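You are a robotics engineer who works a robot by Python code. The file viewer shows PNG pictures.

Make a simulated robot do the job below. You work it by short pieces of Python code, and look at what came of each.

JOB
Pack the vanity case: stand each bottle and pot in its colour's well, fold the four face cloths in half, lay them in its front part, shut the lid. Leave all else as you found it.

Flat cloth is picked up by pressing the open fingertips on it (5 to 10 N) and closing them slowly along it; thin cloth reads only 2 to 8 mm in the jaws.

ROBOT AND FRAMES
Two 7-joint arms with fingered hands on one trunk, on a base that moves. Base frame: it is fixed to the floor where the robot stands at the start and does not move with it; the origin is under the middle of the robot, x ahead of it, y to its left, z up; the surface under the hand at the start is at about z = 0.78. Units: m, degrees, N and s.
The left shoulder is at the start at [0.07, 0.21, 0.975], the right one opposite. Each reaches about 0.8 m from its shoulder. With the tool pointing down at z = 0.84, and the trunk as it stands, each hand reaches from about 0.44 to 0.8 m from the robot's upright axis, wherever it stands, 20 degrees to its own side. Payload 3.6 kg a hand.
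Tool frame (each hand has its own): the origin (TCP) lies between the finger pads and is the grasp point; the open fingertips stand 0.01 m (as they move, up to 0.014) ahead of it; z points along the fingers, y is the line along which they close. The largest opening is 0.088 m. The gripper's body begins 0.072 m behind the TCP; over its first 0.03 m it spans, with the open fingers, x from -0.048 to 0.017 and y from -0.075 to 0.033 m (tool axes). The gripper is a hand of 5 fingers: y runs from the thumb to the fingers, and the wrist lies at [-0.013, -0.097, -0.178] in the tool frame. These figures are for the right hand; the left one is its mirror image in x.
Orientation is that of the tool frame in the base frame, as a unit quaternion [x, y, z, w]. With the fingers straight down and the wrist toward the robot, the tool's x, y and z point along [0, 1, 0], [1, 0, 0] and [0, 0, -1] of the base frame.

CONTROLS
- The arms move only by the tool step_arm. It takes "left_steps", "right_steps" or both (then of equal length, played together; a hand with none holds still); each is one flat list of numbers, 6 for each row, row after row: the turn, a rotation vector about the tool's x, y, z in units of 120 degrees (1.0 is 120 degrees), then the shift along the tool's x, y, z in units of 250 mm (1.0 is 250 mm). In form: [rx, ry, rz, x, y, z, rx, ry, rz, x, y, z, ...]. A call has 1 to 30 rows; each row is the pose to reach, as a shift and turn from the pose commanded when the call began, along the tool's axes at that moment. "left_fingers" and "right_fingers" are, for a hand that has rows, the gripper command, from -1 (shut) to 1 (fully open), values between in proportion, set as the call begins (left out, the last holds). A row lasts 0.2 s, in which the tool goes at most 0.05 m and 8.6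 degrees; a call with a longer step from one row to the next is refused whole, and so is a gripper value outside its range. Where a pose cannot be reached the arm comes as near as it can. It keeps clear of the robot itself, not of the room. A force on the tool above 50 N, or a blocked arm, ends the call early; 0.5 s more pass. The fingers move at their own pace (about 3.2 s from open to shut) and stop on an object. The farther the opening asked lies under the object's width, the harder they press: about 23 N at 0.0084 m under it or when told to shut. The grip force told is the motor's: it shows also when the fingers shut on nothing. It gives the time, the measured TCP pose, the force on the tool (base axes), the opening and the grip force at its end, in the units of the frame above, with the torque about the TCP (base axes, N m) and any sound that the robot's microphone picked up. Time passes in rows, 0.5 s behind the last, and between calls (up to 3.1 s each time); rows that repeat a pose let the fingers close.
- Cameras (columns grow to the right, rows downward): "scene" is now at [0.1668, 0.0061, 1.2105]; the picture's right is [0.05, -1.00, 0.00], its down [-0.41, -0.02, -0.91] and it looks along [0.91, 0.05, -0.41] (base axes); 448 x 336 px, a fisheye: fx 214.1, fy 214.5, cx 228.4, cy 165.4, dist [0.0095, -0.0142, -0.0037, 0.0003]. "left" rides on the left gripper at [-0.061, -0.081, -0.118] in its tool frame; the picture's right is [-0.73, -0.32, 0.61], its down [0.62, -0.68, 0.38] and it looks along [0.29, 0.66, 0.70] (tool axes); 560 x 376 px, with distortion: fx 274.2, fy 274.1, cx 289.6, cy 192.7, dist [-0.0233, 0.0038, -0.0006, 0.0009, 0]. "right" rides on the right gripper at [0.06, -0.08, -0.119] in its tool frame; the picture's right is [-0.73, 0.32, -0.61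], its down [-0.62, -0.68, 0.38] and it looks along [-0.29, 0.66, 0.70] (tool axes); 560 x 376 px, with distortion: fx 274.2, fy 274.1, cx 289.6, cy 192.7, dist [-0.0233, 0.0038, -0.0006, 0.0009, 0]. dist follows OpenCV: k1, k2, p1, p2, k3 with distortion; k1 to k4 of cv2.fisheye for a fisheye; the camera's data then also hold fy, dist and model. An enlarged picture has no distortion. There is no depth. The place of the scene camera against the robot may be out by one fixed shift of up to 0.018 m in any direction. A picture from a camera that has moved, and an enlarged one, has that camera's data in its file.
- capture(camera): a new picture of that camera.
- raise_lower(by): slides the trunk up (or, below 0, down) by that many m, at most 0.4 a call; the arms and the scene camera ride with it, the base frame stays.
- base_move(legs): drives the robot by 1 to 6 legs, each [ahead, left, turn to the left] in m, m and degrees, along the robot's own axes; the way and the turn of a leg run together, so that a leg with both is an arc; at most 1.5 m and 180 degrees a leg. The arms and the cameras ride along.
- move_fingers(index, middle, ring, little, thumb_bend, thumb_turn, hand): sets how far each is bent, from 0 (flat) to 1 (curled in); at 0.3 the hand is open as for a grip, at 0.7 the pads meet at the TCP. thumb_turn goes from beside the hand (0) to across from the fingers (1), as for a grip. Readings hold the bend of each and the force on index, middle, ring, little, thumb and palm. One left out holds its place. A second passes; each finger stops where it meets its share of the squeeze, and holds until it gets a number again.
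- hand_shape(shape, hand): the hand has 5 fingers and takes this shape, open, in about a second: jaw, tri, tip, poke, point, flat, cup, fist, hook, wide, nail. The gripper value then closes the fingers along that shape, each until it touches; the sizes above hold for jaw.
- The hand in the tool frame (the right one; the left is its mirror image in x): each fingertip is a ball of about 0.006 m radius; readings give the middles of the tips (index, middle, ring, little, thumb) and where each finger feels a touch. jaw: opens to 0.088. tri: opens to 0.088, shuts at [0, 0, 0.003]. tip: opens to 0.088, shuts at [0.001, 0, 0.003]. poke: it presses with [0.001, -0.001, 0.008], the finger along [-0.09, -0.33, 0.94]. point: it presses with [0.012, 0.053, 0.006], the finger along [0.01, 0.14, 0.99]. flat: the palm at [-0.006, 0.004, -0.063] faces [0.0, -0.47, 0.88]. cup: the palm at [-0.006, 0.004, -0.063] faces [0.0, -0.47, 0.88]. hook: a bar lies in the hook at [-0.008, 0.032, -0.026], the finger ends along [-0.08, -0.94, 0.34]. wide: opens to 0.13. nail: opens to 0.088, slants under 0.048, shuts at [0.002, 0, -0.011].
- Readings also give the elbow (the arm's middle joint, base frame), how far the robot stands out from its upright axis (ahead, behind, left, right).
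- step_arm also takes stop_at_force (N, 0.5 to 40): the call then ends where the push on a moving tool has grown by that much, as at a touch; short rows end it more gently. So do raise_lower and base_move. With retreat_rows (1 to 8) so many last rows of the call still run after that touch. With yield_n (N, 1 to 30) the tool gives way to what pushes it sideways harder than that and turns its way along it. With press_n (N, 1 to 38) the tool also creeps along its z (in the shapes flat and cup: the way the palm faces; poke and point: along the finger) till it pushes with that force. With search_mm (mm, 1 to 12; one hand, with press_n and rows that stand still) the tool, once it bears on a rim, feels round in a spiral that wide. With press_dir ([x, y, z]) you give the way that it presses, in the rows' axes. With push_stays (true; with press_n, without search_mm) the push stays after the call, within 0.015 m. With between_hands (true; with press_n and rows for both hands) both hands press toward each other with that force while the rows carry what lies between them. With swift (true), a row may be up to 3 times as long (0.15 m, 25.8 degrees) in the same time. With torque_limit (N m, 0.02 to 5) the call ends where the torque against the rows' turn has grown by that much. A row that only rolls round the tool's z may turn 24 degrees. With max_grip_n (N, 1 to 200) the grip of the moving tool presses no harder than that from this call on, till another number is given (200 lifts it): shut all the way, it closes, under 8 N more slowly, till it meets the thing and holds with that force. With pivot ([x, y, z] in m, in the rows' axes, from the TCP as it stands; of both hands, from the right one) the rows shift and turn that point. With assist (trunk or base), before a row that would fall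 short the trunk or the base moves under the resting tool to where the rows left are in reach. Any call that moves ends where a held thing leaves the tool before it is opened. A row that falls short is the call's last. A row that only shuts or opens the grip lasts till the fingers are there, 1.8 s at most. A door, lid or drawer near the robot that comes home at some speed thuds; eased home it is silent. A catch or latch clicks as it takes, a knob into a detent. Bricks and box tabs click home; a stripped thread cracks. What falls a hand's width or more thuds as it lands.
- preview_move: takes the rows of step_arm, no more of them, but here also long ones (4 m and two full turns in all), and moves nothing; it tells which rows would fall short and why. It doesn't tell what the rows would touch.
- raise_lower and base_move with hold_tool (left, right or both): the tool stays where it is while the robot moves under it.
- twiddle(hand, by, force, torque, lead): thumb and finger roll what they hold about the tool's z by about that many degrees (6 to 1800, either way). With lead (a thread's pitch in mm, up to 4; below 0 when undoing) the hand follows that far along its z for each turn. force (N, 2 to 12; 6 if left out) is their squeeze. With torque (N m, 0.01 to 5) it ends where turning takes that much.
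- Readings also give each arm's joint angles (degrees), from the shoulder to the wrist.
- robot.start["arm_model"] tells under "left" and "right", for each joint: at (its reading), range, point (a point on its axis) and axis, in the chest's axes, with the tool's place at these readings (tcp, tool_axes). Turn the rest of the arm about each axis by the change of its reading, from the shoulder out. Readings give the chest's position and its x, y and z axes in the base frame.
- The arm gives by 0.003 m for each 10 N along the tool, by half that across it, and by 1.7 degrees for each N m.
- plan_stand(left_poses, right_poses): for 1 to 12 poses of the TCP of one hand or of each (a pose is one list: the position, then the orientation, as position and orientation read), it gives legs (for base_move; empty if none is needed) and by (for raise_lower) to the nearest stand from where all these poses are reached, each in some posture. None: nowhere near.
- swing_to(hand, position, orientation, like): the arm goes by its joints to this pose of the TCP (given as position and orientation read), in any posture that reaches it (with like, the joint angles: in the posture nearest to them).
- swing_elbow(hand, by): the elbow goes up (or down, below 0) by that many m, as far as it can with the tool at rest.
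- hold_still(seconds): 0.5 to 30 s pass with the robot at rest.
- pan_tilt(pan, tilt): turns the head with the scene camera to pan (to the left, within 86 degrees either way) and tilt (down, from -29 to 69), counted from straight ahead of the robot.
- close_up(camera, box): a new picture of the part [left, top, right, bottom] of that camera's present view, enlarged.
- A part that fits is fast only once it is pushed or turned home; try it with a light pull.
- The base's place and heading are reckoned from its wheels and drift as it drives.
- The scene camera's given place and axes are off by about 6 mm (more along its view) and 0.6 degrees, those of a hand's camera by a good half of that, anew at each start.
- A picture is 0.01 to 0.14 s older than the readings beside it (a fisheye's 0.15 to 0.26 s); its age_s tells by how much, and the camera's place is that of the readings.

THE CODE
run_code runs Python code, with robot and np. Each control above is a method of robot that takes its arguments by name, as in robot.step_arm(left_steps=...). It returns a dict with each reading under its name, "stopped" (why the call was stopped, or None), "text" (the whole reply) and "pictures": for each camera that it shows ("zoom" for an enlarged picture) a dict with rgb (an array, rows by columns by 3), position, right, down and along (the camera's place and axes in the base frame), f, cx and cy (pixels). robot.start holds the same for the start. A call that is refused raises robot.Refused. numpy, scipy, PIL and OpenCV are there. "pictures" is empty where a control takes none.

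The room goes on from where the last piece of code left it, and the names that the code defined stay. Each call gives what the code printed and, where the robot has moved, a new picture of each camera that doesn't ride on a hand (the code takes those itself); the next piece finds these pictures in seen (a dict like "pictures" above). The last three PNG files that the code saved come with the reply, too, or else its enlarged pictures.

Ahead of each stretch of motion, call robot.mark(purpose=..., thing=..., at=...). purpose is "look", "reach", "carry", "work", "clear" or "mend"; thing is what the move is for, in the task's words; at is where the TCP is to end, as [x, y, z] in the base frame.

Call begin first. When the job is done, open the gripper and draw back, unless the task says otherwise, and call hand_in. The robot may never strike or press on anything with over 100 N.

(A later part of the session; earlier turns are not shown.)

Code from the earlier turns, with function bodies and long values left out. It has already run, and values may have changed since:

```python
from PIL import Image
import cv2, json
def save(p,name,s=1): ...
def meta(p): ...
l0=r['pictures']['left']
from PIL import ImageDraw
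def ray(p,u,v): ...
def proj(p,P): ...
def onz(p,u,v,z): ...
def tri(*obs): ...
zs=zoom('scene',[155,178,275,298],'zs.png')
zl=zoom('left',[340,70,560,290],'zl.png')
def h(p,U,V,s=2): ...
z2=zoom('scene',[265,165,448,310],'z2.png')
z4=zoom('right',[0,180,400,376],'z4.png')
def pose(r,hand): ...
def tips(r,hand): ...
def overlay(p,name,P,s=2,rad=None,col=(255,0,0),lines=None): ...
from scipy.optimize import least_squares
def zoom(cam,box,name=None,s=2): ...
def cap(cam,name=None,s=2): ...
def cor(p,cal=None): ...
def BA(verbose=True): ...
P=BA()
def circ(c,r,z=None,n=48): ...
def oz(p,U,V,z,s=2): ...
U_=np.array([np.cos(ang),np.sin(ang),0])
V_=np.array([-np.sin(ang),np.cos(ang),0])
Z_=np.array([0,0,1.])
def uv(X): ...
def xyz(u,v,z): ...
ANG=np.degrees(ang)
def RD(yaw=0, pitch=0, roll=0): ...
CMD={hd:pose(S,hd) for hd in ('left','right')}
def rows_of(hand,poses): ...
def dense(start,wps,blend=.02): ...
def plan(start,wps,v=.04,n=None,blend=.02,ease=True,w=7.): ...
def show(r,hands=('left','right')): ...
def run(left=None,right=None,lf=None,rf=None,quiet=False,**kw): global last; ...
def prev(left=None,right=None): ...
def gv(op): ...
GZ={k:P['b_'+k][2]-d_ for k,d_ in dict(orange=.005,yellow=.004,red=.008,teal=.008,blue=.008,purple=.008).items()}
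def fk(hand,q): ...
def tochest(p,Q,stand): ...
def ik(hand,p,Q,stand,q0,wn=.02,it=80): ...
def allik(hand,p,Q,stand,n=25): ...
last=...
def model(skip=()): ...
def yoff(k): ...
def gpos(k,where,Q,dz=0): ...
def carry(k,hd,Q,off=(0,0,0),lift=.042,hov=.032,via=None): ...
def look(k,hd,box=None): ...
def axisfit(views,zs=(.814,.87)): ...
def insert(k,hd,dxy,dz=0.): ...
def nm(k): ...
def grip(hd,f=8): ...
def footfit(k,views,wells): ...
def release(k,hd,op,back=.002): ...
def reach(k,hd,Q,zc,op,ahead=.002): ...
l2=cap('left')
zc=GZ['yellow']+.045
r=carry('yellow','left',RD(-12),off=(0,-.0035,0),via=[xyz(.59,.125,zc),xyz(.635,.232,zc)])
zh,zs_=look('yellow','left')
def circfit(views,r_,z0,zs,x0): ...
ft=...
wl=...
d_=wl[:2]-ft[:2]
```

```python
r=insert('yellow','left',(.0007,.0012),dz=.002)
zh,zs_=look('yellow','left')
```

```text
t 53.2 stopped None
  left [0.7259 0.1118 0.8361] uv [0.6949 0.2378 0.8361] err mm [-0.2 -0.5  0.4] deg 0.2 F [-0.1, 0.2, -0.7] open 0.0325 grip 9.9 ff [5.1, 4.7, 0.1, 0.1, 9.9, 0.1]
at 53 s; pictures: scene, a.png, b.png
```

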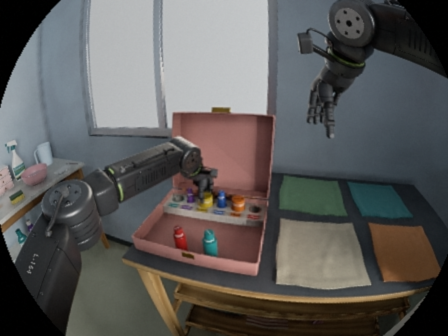

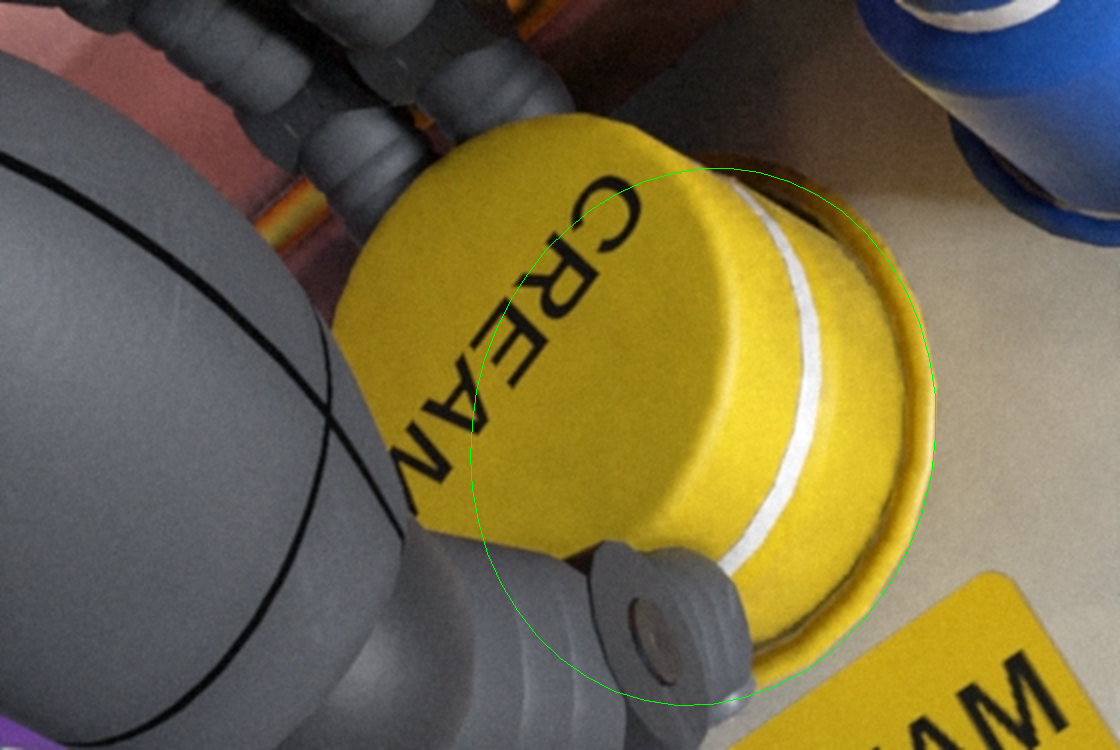

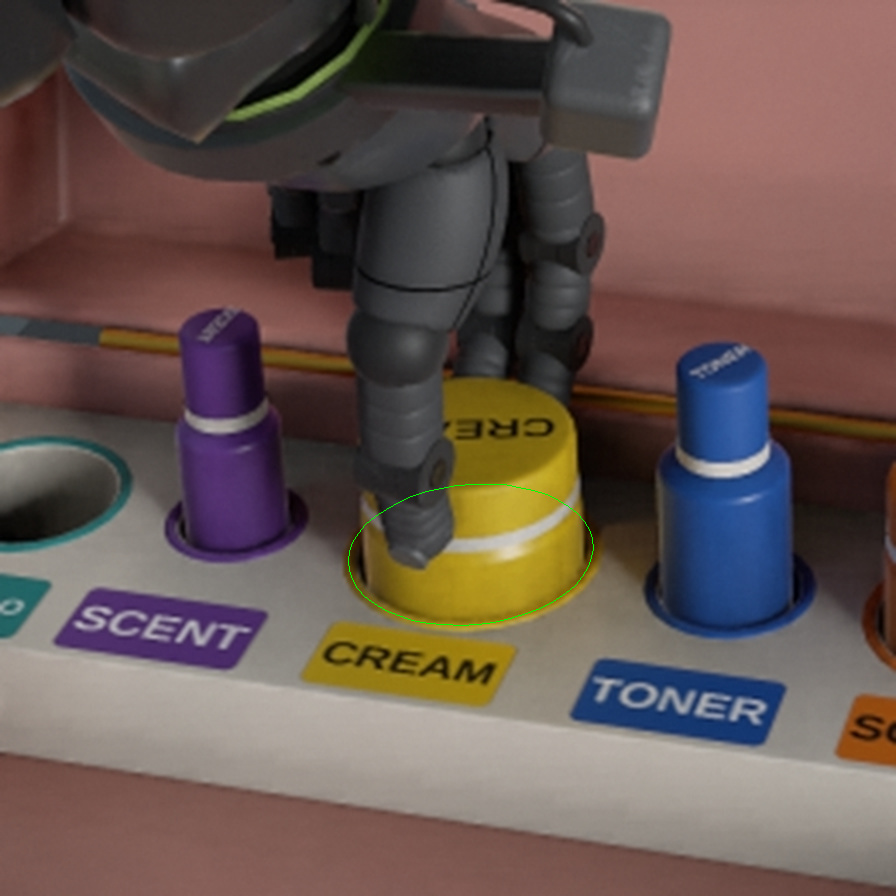

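```python
r=release('yellow','left',.052,back=.003)
assert not r['stopped'] and np.linalg.norm(r['left_wrist_force'])<3
r=reach('teal','left',RD(-15),.9,.052,ahead=.001)
l2=cap('left'); overlay(cor(l2),'c.png',None,s=2,lines=model(),col=(0,255,0))
```

```text
t 55.2 stopped None
  left [0.723  0.1122 0.8365] uv [0.692  0.2376 0.8365] err mm [-0.2 -0.7  0.8] deg 0.2 F [0.2, 0.5, 0.1] open 0.0532 grip 0.0 ff [0.0, 0.0, 0.0, 0.1, 0.1, 0.0]
t 58.4 stopped None
  left [0.5237 0.073  0.8632] uv [0.5027 0.164  0.8632] err mm [-1.3  0.1  0.7] deg 0.4 F [-0.1, 0.2, 0.4] open 0.0532 grip 0.0 ff [0.0, 0.0, 0.1, 0.0, 0.0, 0.0]
at 58 s; pictures: scene, c.png
```

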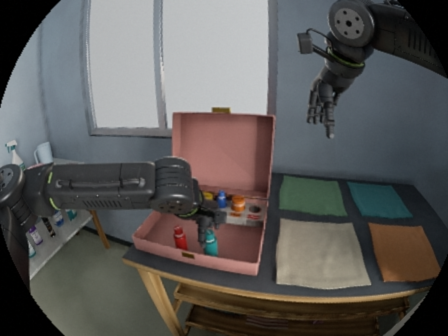

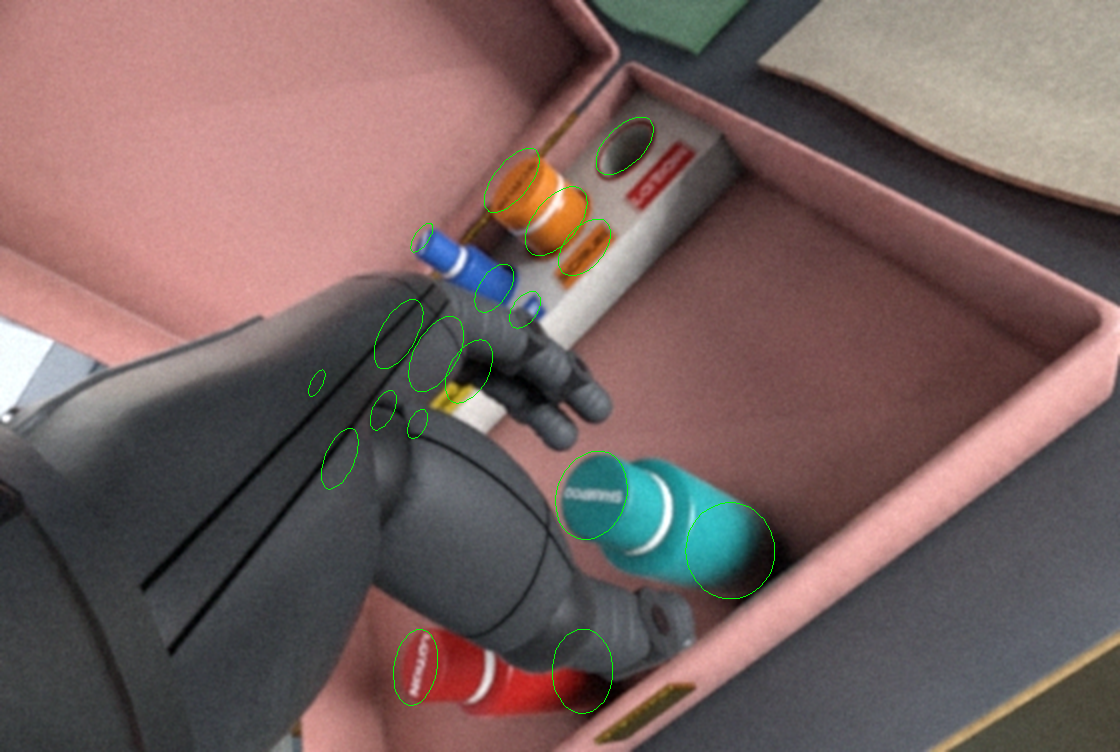

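```python
r=grip('left',10)
assert .008<r['left_opening']<.026
zc=GZ['teal']+.045
r=carry('teal','left',RD(-10),off=(-.001,-.002,0),via=[xyz(.57,.205,zc),xyz(.635,.328,zc)])
zh,zs_=look('teal','left')
```

```text
t 60.9 stopped None
  left [0.5238 0.0731 0.8631] uv [0.5028 0.1641 0.8631] err mm [-1.2  0.2  0.6] deg 0.4 F [-0.1, 0.1, 0.5] open 0.015 grip 10.4 ff [4.5, 4.3, 0.0, 0.0, 9.6, 0.0]
[[-0.0084, 0.0106, 0.0028], [0.0081, 0.0115, 0.0029], [0.0209, -0.006, -0.0506], [0.0294, -0.0065, -0.056], [0.0001, -0.017, 0.0034]] [[-0.0062, 0.0082, 0.0031], [0.0067, 0.0089, 0.0032], None, None, [-0.0004, -0.0127, 0.0031]]
t 64.2 stopped None
  left [0.7421 0.2077 0.8951] uv [0.694  0.335  0.8951] err mm [0.1 0.1 0.6] deg 0.2 F [-0.1, -0.1, -0.7] open 0.0147 grip 9.6 ff [4.4, 4.3, 0.0, 0.0, 9.6, 0.0]
at 64 s; pictures: scene, a.png, b.png
```

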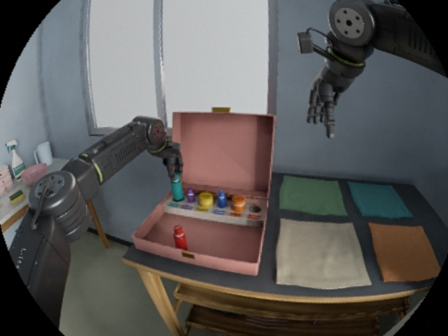

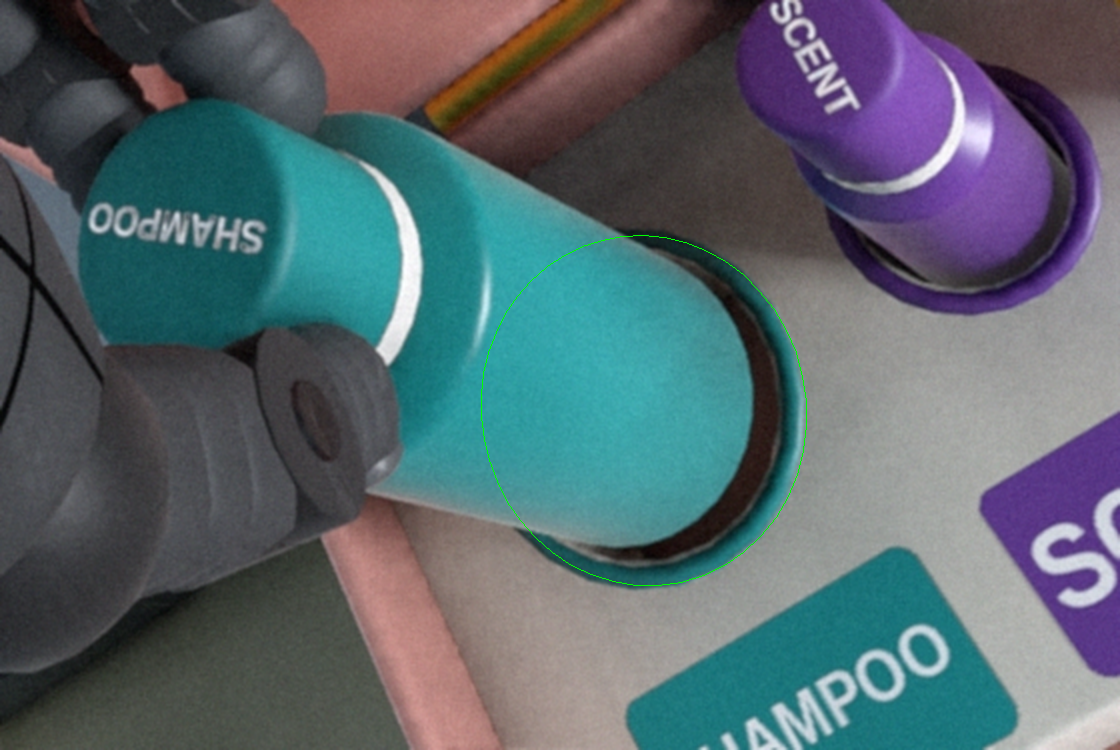

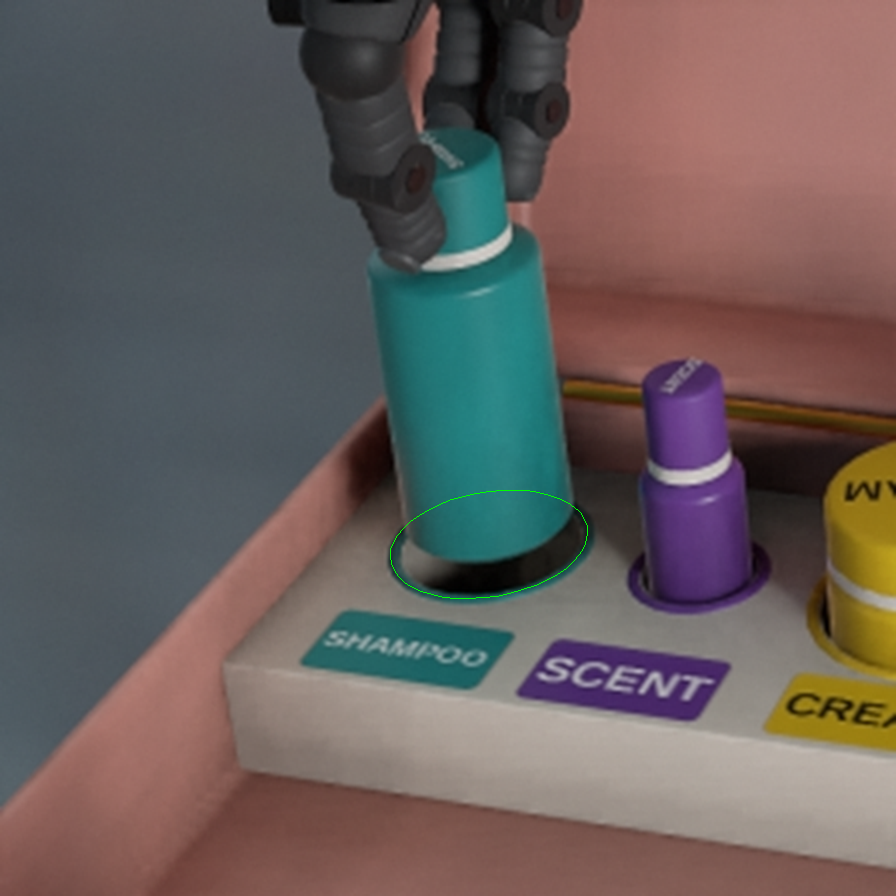

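```python
ft=circfit([(zh,[(700,280),(737,335),(752,400),(741,465),(705,520),(645,546)]),(zs_,[(410,538),(440,557),(480,561),(530,550),(568,522)])],.0166,.8182,.0007,P['w_teal'])
d_=P['w_teal'][:2]-ft[:2]; print(d_*1000)
assert np.linalg.norm(d_)<.004
r=insert('teal','left',d_*.8)
zh,zs_=look('teal','left')
```

```text
[0.7402 0.2067 0.8185 0.02  ] [-0.4 -1.9 -1.4 -0.1  1.8  1.3 -1.2 -1.3 -0.3  0.9  2.   0.5  0. ]
[-0.2961  0.237 ]
t 66.1 stopped None
  left [0.7411 0.2078 0.8633] uv [0.693  0.3349 0.8633] err mm [-0.7  0.   0.8] deg 0.1 F [0.1, -0.1, 0.2] open 0.0135 grip 9.9 ff [5.6, 5.1, 0.0, 0.1, 9.9, 0.1]
at 66 s; pictures: scene, a.png, b.png
```

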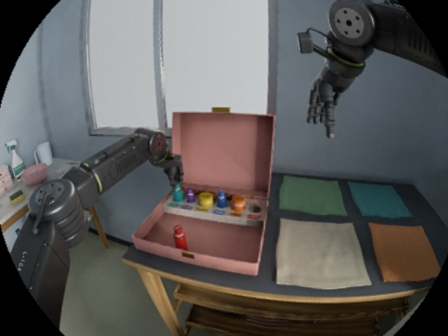

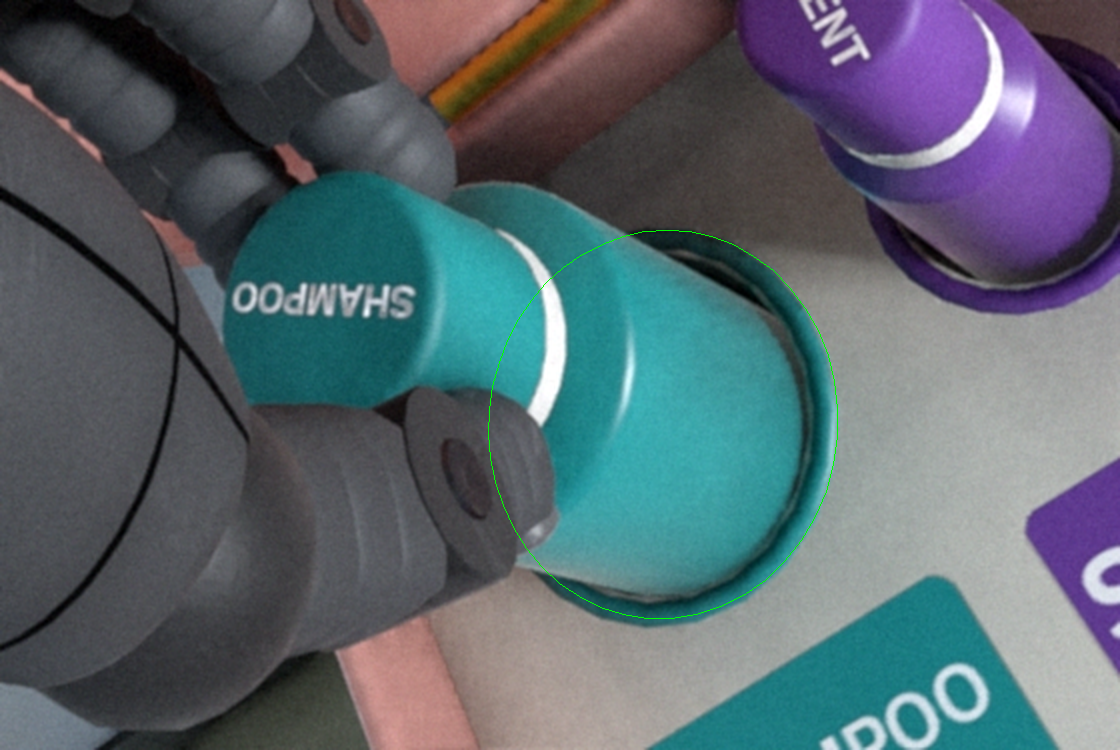

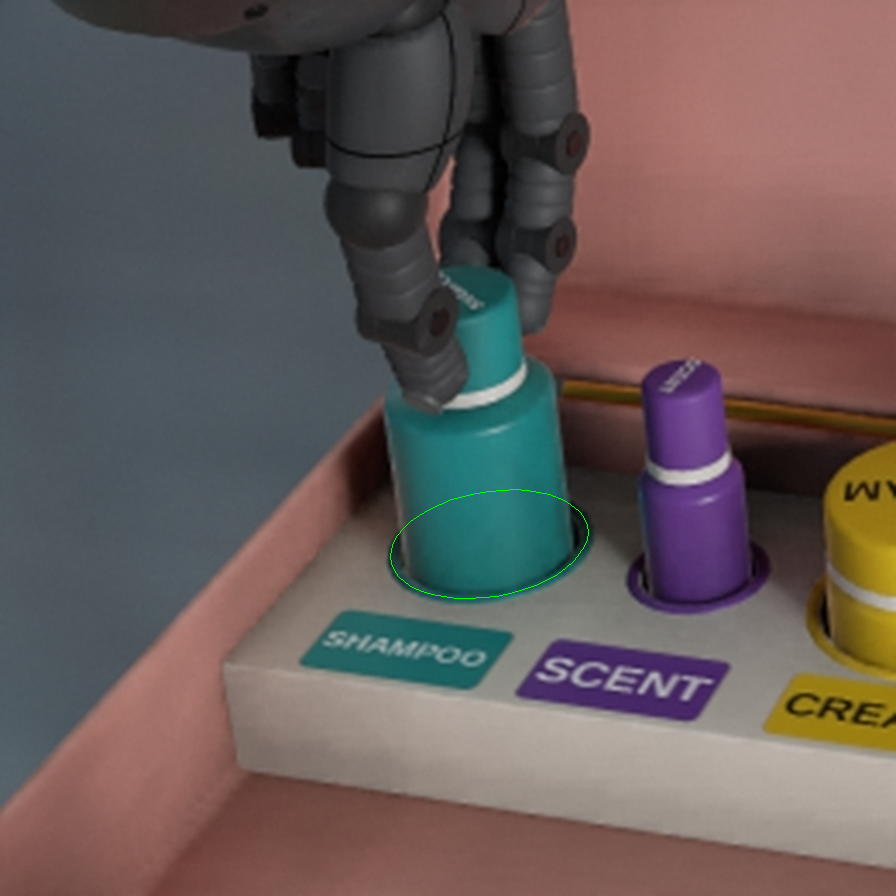

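```python
r=release('teal','left',.044,back=.001)
w_=P['w_red']; b_=P['b_red']
t_=prev(left=[([b_[0],b_[1],.9],RD(-18)),([b_[0],b_[1],GZ['red']],RD(-18)),([b_[0],b_[1],.905],RD(-18)),([w_[0]+.003,w_[1],GZ['red']+.046],RD(-22)),([w_[0]+.003,w_[1],GZ['red']],RD(-22))]); print(t_)
print(ik('left',[w_[0]+.003,w_[1],GZ['red']+.046],RD(-22),(0.004,0,0,.975),last['left_joint angles']))
if 'every row is in reach' in t_:
    r=reach('red','left',RD(-18),.9,.044,ahead=.001)
    l2=cap('left'); overlay(cor(l2),'c.png',None,s=2,lines=model(),col=(0,255,0))
```

```text
t 68.4 stopped None
  left [0.7411 0.2076 0.8632] uv [0.693  0.3347 0.8632] err mm [ 0.3 -0.4  0.7] deg 0.2 F [-0.1, -0.3, 0.4] open 0.0445 grip 0.1 ff [0.1, 0.0, 0.1, 0.0, 0.1, 0.0]
every row is in reach
left fingertips at the last pose, as now bent (base frame): [[0.721, -0.06, 0.855], [0.726, -0.047, 0.855], [0.7, -0.021, 0.906], [0.703, -0.012, 0.911], [0.671, -0.032, 0.856]]
(array([100.,  -4., -88.,  34.,  84., -64.,  18.]), np.float64(0.0), 17, array([0.37, 0.16, 1.03]))
t 72.1 stopped None
  left [0.5371 0.1486 0.8596] uv [0.5026 0.2408 0.8596] err mm [-0.3 -0.5  0.9] deg 0.2 F [-0.4, 0.2, 0.3] open 0.0445 grip 0.2 ff [0.1, 0.0, 0.1, 0.1, 0.1, 0.0]
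at 72 s; pictures: scene, c.png
```

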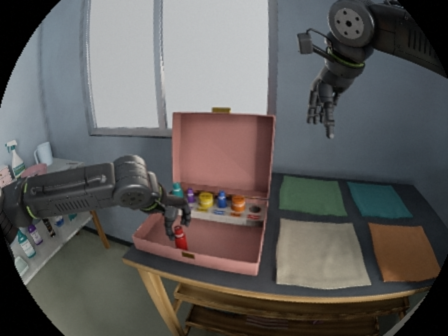

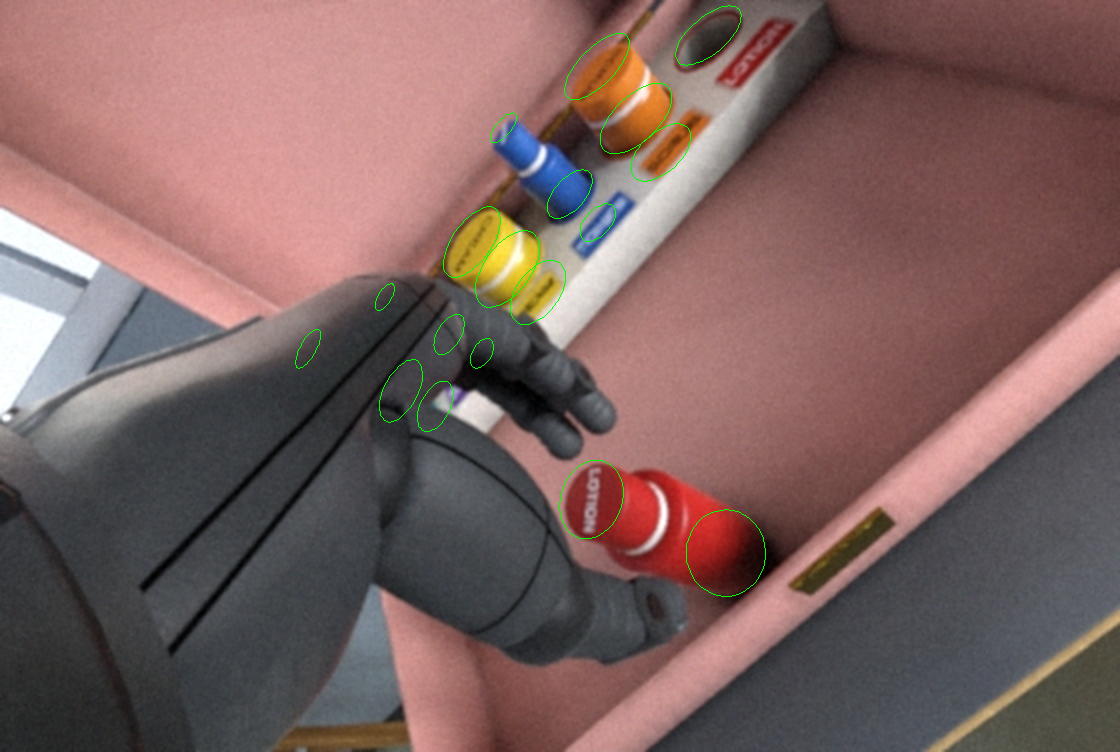

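```python
r=grip('left',10)
assert .006<r['left_opening']<.026
zc=GZ['red']+.045
r=carry('red','left',RD(-22),off=(-.001,-.002,0),via=[xyz(.64,.088,zc)])
zh,zs_=look('red','left')
```

```text
t 74.2 stopped None
  left [0.537  0.149  0.8589] uv [0.5024 0.2411 0.8589] err mm [-0.4 -0.1  0.2] deg 0.2 F [-0.2, 0.1, 0.3] open 0.01 grip 7.1 ff [3.3, 3.9, 0.1, 0.0, 7.2, 0.0]
[[-0.0081, 0.0094, 0.0037], [0.0066, 0.011, 0.004], [0.0212, -0.007, -0.0511], [0.03, -0.0073, -0.0556], [-0.0003, -0.0149, 0.0038]] [[-0.0049, 0.007, 0.0043], [0.0051, 0.0082, 0.0046], None, None, [0.0001, -0.0103, 0.0034]]
t 78.2 stopped None
  left [ 0.6968 -0.0426  0.8912] uv [0.6934 0.0806 0.8912] err mm [-0.7  0.1  0.5] deg 0.2 F [0.1, 0.2, -0.2] open 0.0105 grip 9.7 ff [4.7, 5.9, 0.1, 0.1, 9.9, 0.0]
at 78 s; pictures: scene, a.png, b.png
```

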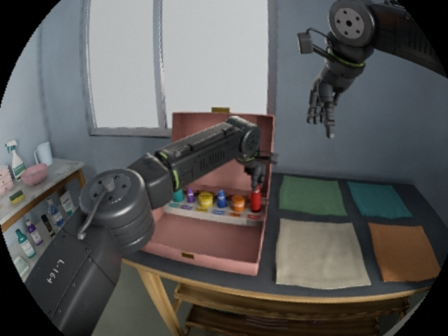

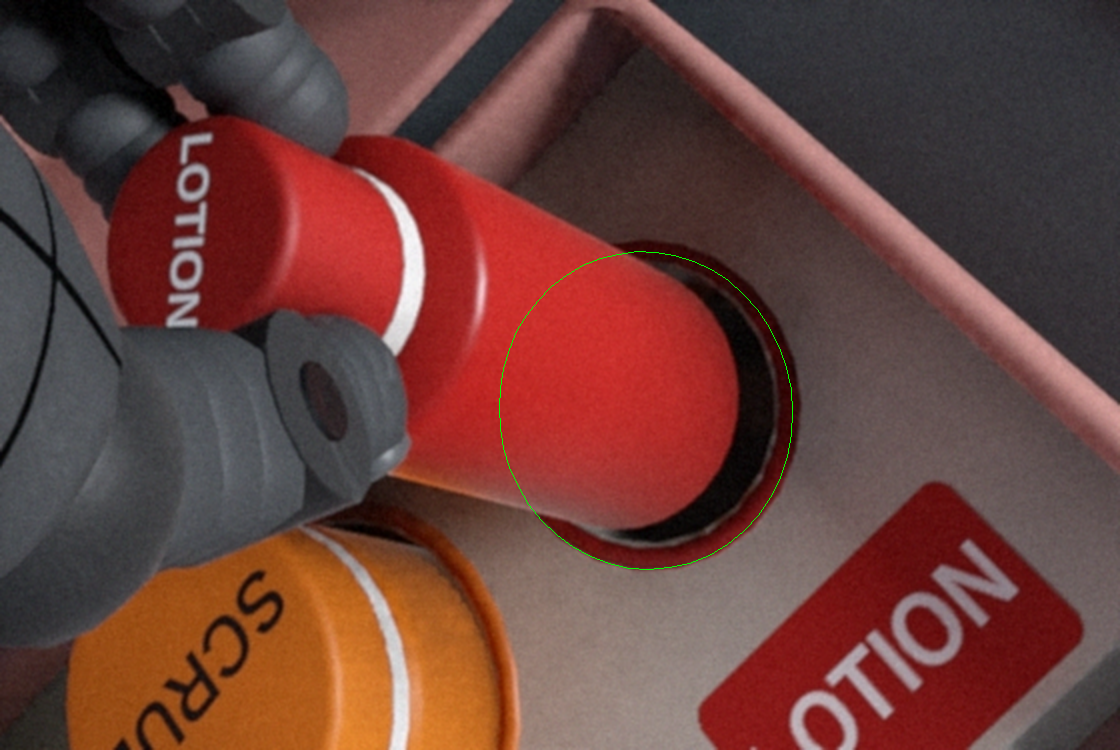

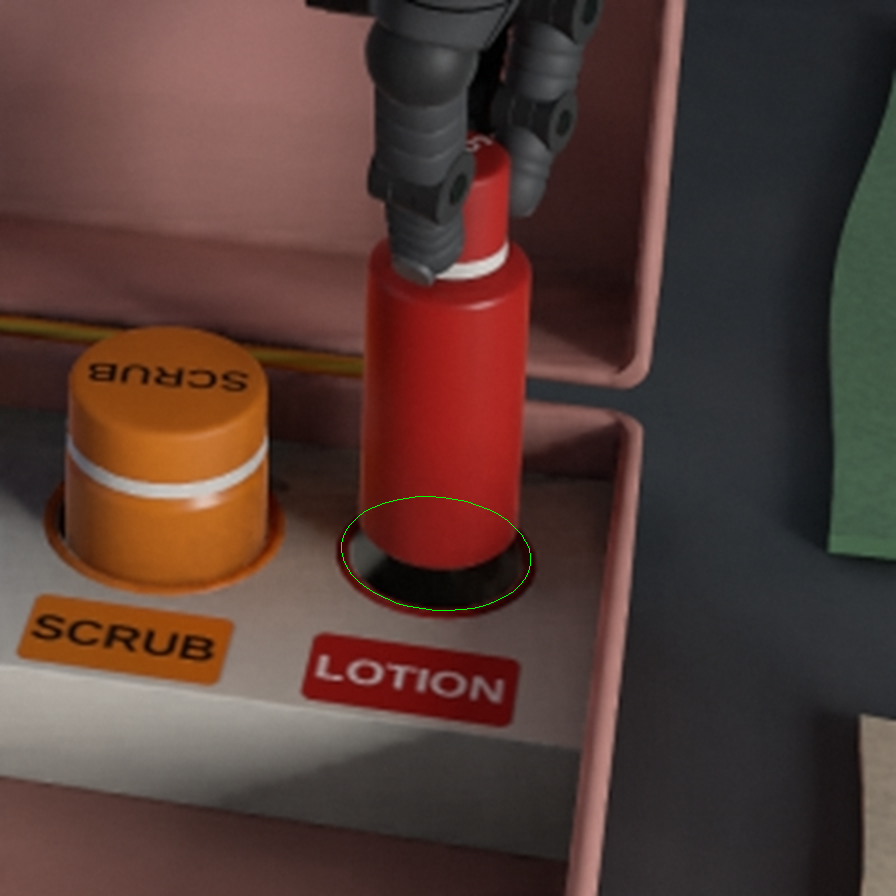

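```python
ft=circfit([(zh,[(690,290),(725,335),(739,400),(727,460),(690,505),(635,528)]),(zs_,[(362,530),(395,560),(440,569),(485,562),(515,535)])],.0146,.8185,.0007,P['w_red'])
wv=oz(zh,650,407,.8122); print(wv)
d_=(wv[:2]+P['w_red'][:2])/2-ft[:2]; print(d_*1000)
assert np.linalg.norm(d_)<.004
r=insert('red','left',d_*.8)
if not r['stopped']: r=release('red','left',.044,back=.001)
zh,zs_=look('red','left')
```

```text
[ 0.6954 -0.0429  0.8188  0.02  ] [ 0.7  0.2 -0.2  0.4  0.1 -0.1  0.6  0.8 -0.6 -0.7  0.5  0.4  0. ]
[ 0.6939 -0.0435  0.8122]
[-0.8149 -0.2946]
t 80.1 stopped None
  left [ 0.6966 -0.0425  0.8592] uv [0.6932 0.0807 0.8592] err mm [-0.2  0.4  0.5] deg 0.2 F [-0.1, -0.1, -0.3] open 0.0105 grip 10.2 ff [4.7, 5.9, 0.0, 0.1, 10.0, 0.1]
t 82.4 stopped None
  left [ 0.6957 -0.0425  0.859 ] uv [0.6923 0.0806 0.859 ] err mm [-0.2  0.   0.3] deg 0.2 F [0.0, 0.1, 0.3] open 0.0435 grip 0.1 ff [0.1, 0.0, 0.0, 0.0, 0.0, 0.0]
at 82 s; pictures: scene, a.png, b.png
```

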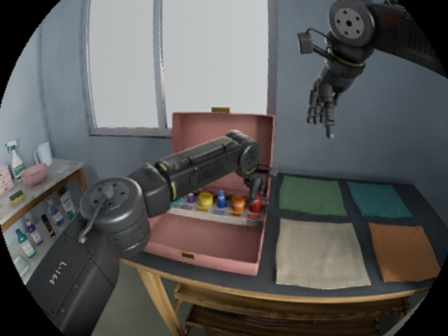

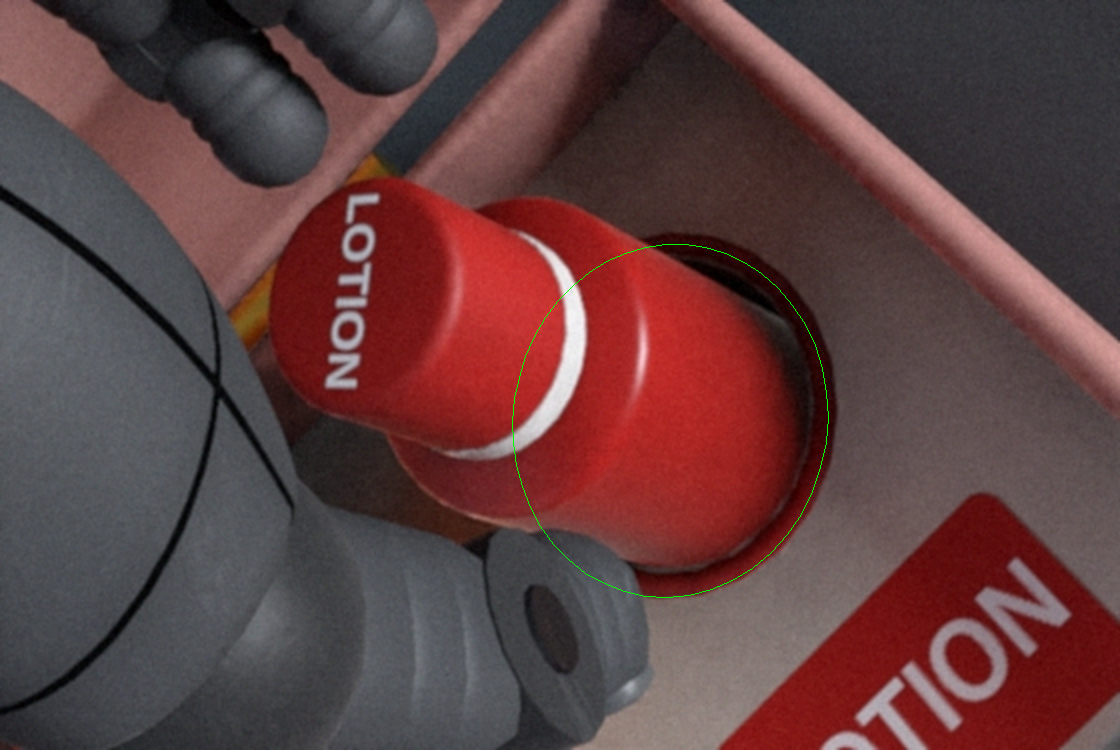

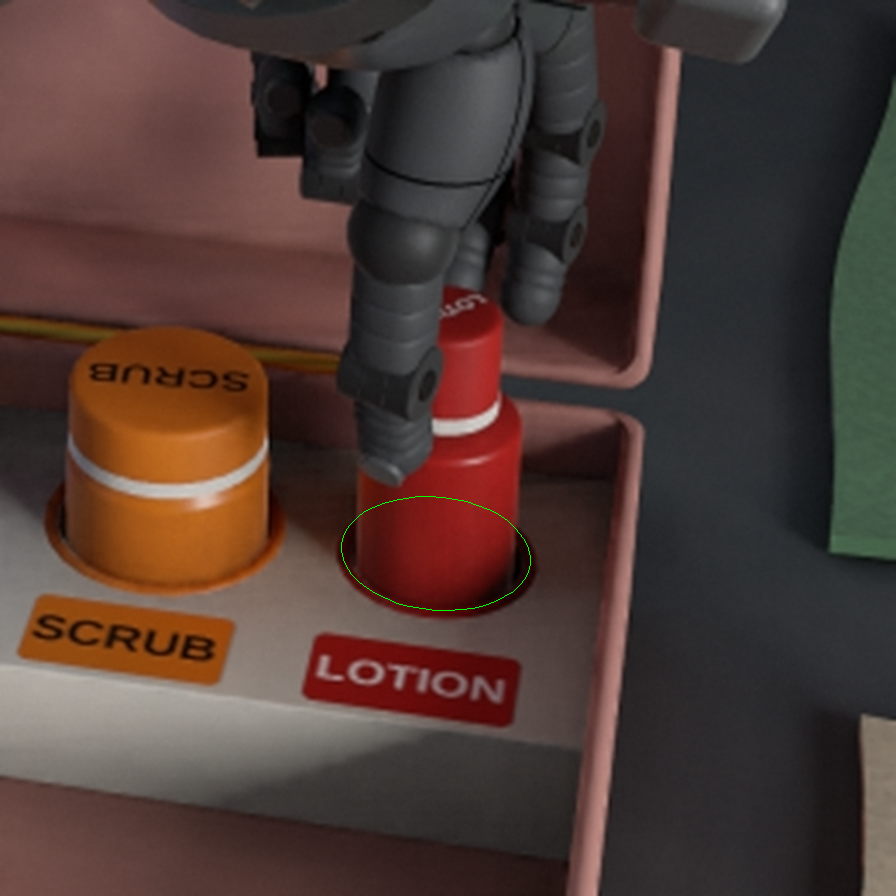

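```python
print(meta(cap('scene')))
robot.mark(purpose='look',thing='rack beside the face cloths',at=[float(x) for x in CMD['right'][0]])
r=robot.pan_tilt(pan=-45,tilt=33); last=r
s3=cap('scene','a.png',3); print(meta(s3))
```

```text
{'position': array([0.1679, 0.005 , 1.2102]), 'right': array([ 0.0506, -0.9987, -0.0009]), 'down': array([-0.4147, -0.0202, -0.9097]), 'along': array([ 0.9086,  0.0464, -0.4152]), 'f': 214.1, 'cx': 228.4, 'cy': 165.4, 'fy': 214.5, 'dist': array([ 0.0095, -0.0142, -0.0037,  0.0003]), 'model': 'fisheye', 'age_s': 0.207, 'cam': 'scene'}
{'position': array([ 0.1311, -0.0778,  1.1932]), 'right': array([-0.7058, -0.7084,  0.0018]), 'down': array([-0.3895,  0.3859, -0.8363]), 'along': array([ 0.5917, -0.5909, -0.5483]), 'f': 214.1, 'cx': 228.4, 'cy': 165.4, 'fy': 214.5, 'dist': array([ 0.0095, -0.0142, -0.0037,  0.0003]), 'model': 'fisheye', 'age_s': 0.194, 'cam': 'scene'}
at 84 s; pictures: scene, a.png
```

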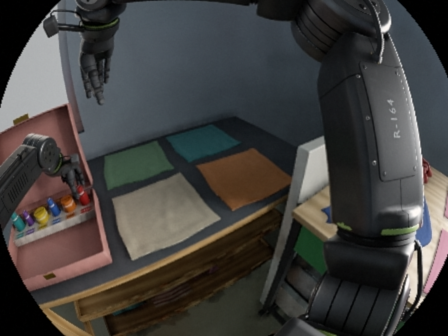

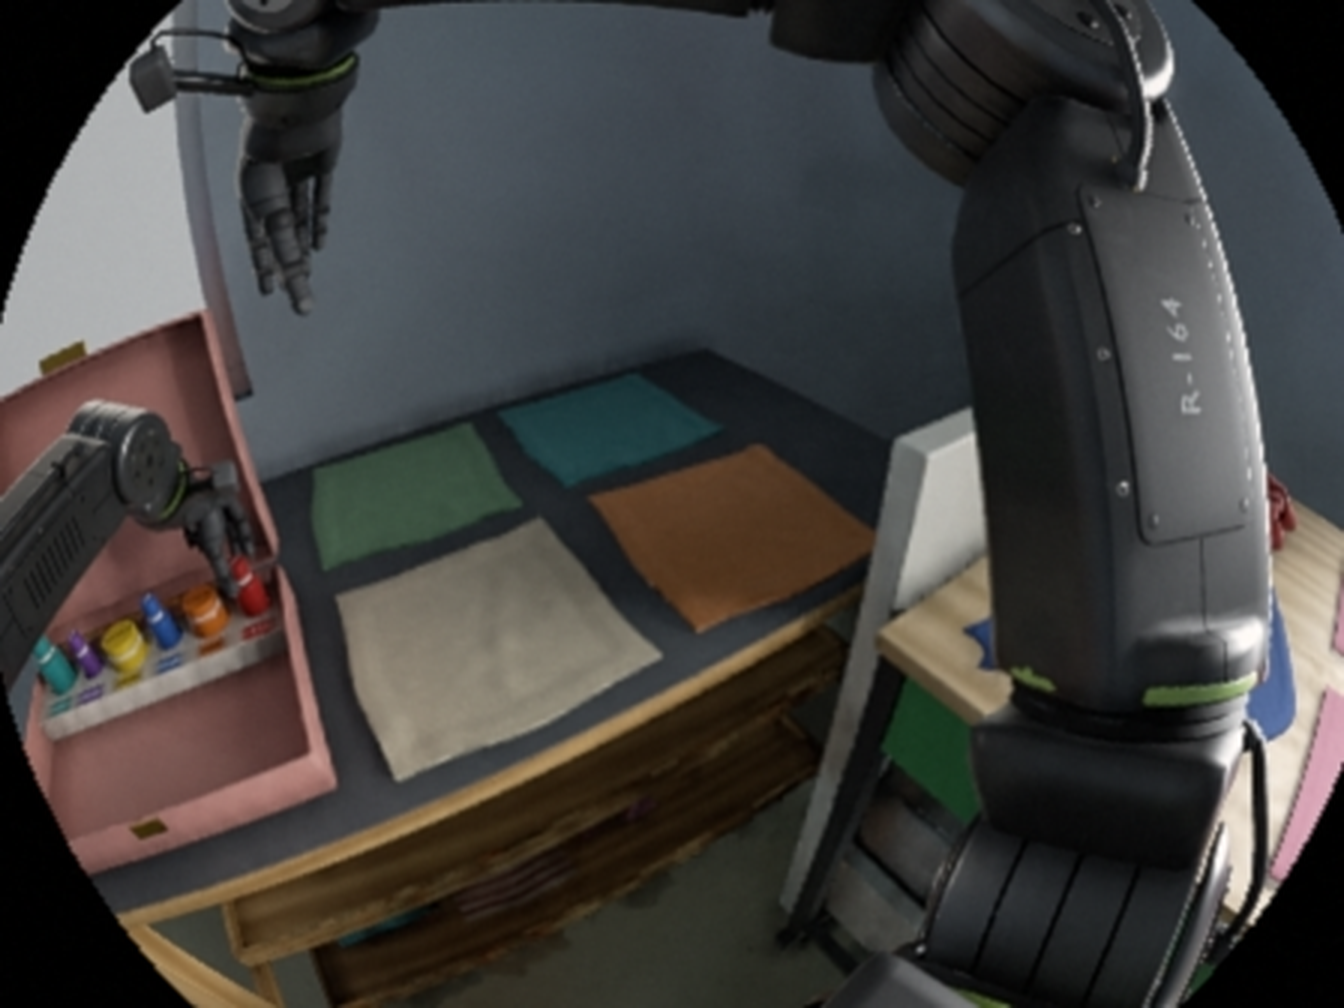

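```python
def onv(p,U,V,v,s=3):
    o,d=ray(*h(cor(p),U,V,s)); t=(v-o@V_)/(d@V_); return uv(o+t*d)
print('panel top',onv(s3,895,438,-.44),onv(s3,930,452,-.44),'foot',onv(s3,782,900,-.44))
for v in (-.38,-.41,-.44): print('side table corner',onv(s3,880,632,v),onv(s3,970,720,v))
def topview(p,z,u0,u1,v0,v1,res=.001,name=None,grid=.05,c=True):
    us=np.arange(u1,u0,-res); vs=np.arange(v1,v0,-res); VV,UU=np.meshgrid(vs,us)
    X=UU[...,None]*U_+VV[...,None]*V_+z*Z_
    q=cor(p) if c else p
    m=proj(q,X.reshape(-1,3)).reshape(*UU.shape,2).astype(np.float32)
    im=cv2.remap(p['rgb'],m[...,0],m[...,1],cv2.INTER_CUBIC)
    raw=im.copy(); im=Image.fromarray(im); d=ImageDraw.Draw(im)
    if grid:
        for u in np.arange(np.ceil(u0/grid)*grid,u1,grid):
            y=(u1-u)/res; d.text((0,y-5),'%.2f'%u,fill=(255,255,0))
            for v in np.arange(np.ceil(v0/grid)*grid,v1,grid):
                x=(v1-v)/res; d.line([x-3,y,x+3,y],fill=(255,255,0)); d.line([x,y-3,x,y+3],fill=(255,255,0))
        for v in np.arange(np.ceil(v0/grid)*grid,v1,grid): d.text(((v1-v)/res-10,0),'%.2f'%v,fill=(255,255,0))
    if name: im.save(name)
    return raw
s4=zoom('scene',[85,105,305,275])
topview(s4,.782,.38,1.05,-.75,.1,name='a.png'); topview(z2,.782,.38,1.05,-.75,.1,name='b.png')
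```

```text
panel top [ 0.4108 -0.44    0.9485] [ 0.3754 -0.44    0.9522] foot [ 0.406  -0.44    0.0132]
side table corner [ 0.3457 -0.38    0.8182] [ 0.2432 -0.38    0.8014]
side table corner [ 0.3642 -0.41    0.7851] [ 0.2524 -0.41    0.7669]
side table corner [ 0.3826 -0.44    0.7521] [ 0.2615 -0.44    0.7323]
at 84 s; pictures: a.png, b.png
```

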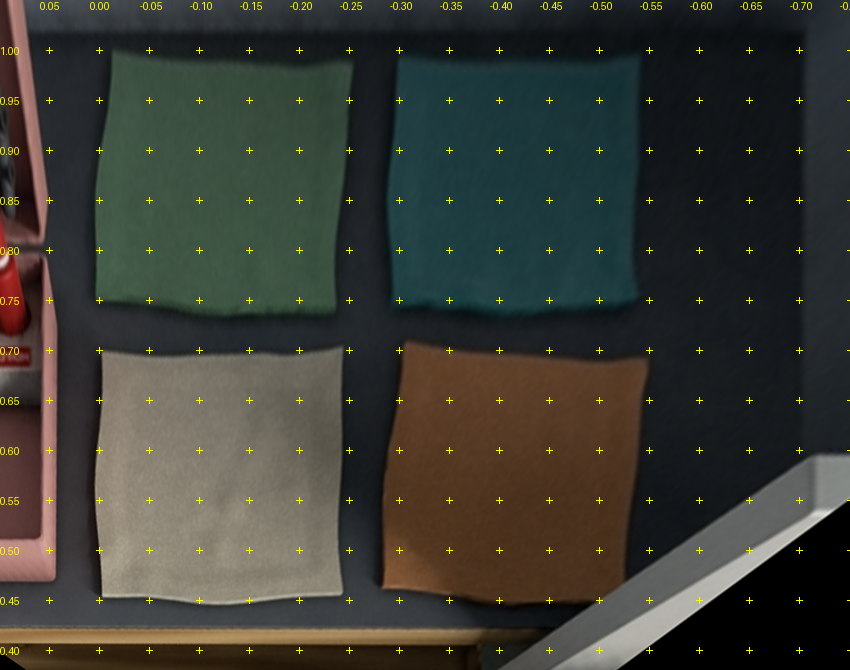

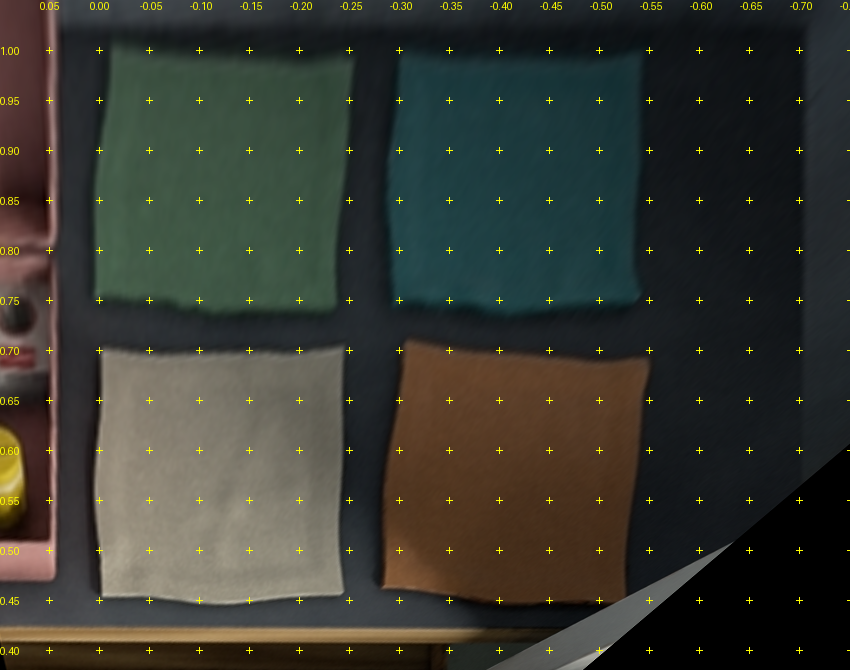

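```python
print('block',uv(oz(zs,138,178,.812)),uv(oz(zl,412,530,.812)),uv(oz(zl,1062,182,.812)), 'rim inner',uv(oz(z4,100,490,.824)),uv(oz(l0,826,622,.824)))
def TQ(yaw=0,pitch=0,roll=0): return RD(ANG+yaw,pitch,roll)
HW=.092
for z in (.975,1.075):
    st=(0.003,0,0,z); print('trunk',z)
    for name,u,v,zz,pi in [('pinch',.574,-.121,.792,0),('lift',.574,-.121,.93,0),('over',.63,.2075,.93,0),('touch',.635,.2075,.89,0),('end',.535,.2075,.812,20),('end',.535,.2075,.84,20),('away',.50,.2075,.9,20)]:
        print(name,[ik(hd,xyz(u,v+sg*HW,zz),TQ(0,pi),st,[100,15,-100,85,77,-60,60]) for hd,sg in (('left',1),('right',-1))])
    for name,u,v,yw,pi in [('green',.76,-.12,0,0),('teal',.76,-.41,-20,0),('teal',.76,-.41,-20,20),('teal',.765,-.32,-10,0),('orange',.583,-.305,0,0)]:
        print(name,ik('right',xyz(u,v,.792),TQ(yw,pi),st,[100,15,-100,85,77,-60,60]))
```

```text
block [0.6437 0.3668 0.812 ] [0.6301 0.3595 0.812 ] [0.6414 0.0505 0.812 ] rim inner [0.4744 0.0489 0.824 ] [0.4781 0.3612 0.824 ]
trunk 0.975
pinch [(array([ 101.,   -2., -105.,   77.,   67.,  -66.,   78.]), np.float64(0.0), 15, array([0.37, 0.17, 1.03])), (array([ 94.,  70., -96., 115.,  58., -67.,  62.]), np.float64(0.0), 14, array([ 0.2 , -0.49,  0.98]))]
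lift [(array([ 119.,   -3., -105.,   71.,   89.,  -68.,   67.]), np.float64(0.0), 13, array([0.34, 0.16, 1.12])), (array([ 123.,   66., -106.,  109.,   78.,  -77.,   54.]), np.float64(0.0), 4, array([ 0.2 , -0.48,  1.05]))]
over [(array([108.,  34., -97.,  69.,  87., -65.,  28.]), np.float64(0.0), 16, array([0.33, 0.36, 1.06])), (array([ 117.,    5., -111.,   65.,   87.,  -72.,   70.]), np.float64(0.0), 9, array([ 0.35, -0.21,  1.11]))]
touch [(array([103.,  34., -95.,  70.,  82., -63.,  29.]), np.float64(0.0), 18, array([0.33, 0.36, 1.03])), (array([ 112.,    6., -110.,   66.,   82.,  -71.,   73.]), np.float64(0.0), 10, array([ 0.36, -0.22,  1.08]))]
end [(array([ 84.,  61., -88., 117.,  37., -53.,  64.]), np.float64(0.0), 27, array([0.24, 0.46, 0.96])), (array([ 118.,    4., -124.,  106.,   54.,  -76.,  123.]), np.float64(0.0), 5, array([ 0.35, -0.21,  1.1 ]))]
end [(array([ 88.,  61., -88., 117.,  42., -54.,  62.]), np.float64(0.0), 27, array([0.24, 0.46, 0.97])), (array([ 122.,    5., -123.,  106.,   58.,  -75.,  121.]), np.float64(0.0), 6, array([ 0.34, -0.21,  1.12]))]
away [(array([100.,  66., -90., 124.,  52., -60.,  59.]), np.float64(0.0), 20, array([0.22, 0.48, 1.  ])), (array([ 134.,    4., -121.,  111.,   69.,  -73.,  120.]), np.float64(0.0), 8, array([ 0.3 , -0.21,  1.18]))]
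green (array([ 90.,  30., -91.,  54.,  67., -59.,  40.]), np.float64(0.0), 22, array([ 0.35, -0.34,  0.97]))
teal (array([ 88.,  45., -84.,  32.,  73., -56.,  21.]), np.float64(0.0), 25, array([ 0.31, -0.41,  0.97]))
teal (array([ 80.,  60., -84.,  64.,  43., -43.,  55.]), np.float64(0.0), 38, array([ 0.25, -0.46,  0.95]))
teal (array([ 88.,  45., -86.,  46.,  72., -56.,  26.]), np.float64(0.0), 25, array([ 0.31, -0.4 ,  0.97]))
orange (array([ 88.,  80., -89., 108.,  64., -61.,  45.]), np.float64(0.0), 20, array([ 0.15, -0.51,  0.97]))
trunk 1.075
pinch [(array([  84.,   -2., -102.,   73.,   50.,  -65.,   79.]), np.float64(0.0), 16, array([0.37, 0.17, 1.04])), (array([ 75.,  68., -92., 111.,  44., -59.,  68.]), np.float64(0.0), 22, array([ 0.21, -0.48,  1.04]))]
lift [(array([ 107.,   -2., -106.,   77.,   74.,  -66.,   76.]), np.float64(0.0), 15, array([0.37, 0.17, 1.16])), (array([102.,  70., -99., 114.,  64., -70.,  60.]), np.float64(0.0), 11, array([ 0.2 , -0.49,  1.1 ]))]
over [(array([ 95.,  37., -93.,  75.,  75., -59.,  33.]), np.float64(0.0), 22, array([0.33, 0.37, 1.1 ])), (array([ 106.,    8., -109.,   71.,   74.,  -69.,   79.]), np.float64(0.0), 12, array([ 0.37, -0.22,  1.15]))]
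touch [(array([ 89.,  36., -91.,  73.,  71., -57.,  33.]), np.float64(0.0), 24, array([0.34, 0.37, 1.07])), (array([ 100.,    8., -108.,   70.,   68.,  -68.,   80.]), np.float64(0.0), 13, array([ 0.38, -0.22,  1.12]))]
end [(array([ 67.,  58., -87., 111.,  19., -47.,  71.]), np.float64(0.0), 33, array([0.24, 0.46, 1.01])), (array([  99.,    4., -124.,  101.,   38.,  -81.,  125.]), np.float64(0.4), 0, array([ 0.38, -0.21,  1.11]))]
end [(array([ 72.,  59., -87., 114.,  24., -48.,  69.]), np.float64(0.0), 30, array([0.24, 0.46, 1.02])), (array([ 105.,    4., -124.,  103.,   43.,  -80.,  126.]), np.float64(0.0), 1, array([ 0.37, -0.21,  1.14]))]
away [(array([ 81.,  66., -88., 124.,  33., -54.,  67.]), np.float64(0.0), 20, array([0.22, 0.48, 1.05])), (array([ 121.,    0., -126.,  111.,   56.,  -77.,  131.]), np.float64(0.0), 4, array([ 0.34, -0.19,  1.22]))]
green (array([ 78.,  27., -86.,  48.,  59., -51.,  41.]), np.float64(0.0), 30, array([ 0.35, -0.32,  1.02]))
teal (array([ 77.,  37., -79.,  17.,  76., -44.,  14.]), np.float64(0.0), 15, array([ 0.33, -0.37,  1.02]))
teal (array([ 69.,  55., -84.,  56.,  34., -33.,  65.]), np.float64(0.0), 48, array([ 0.26, -0.45,  1.01]))
teal (array([ 76.,  41., -83.,  39.,  70., -46.,  25.]), np.float64(0.0), 35, array([ 0.32, -0.39,  1.02]))
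orange (array([ 71.,  78., -88., 104.,  53., -49.,  52.]), np.float64(0.0), 32, array([ 0.16, -0.5 ,  1.05]))
at 84 s; pictures: none, as the robot has not moved
```

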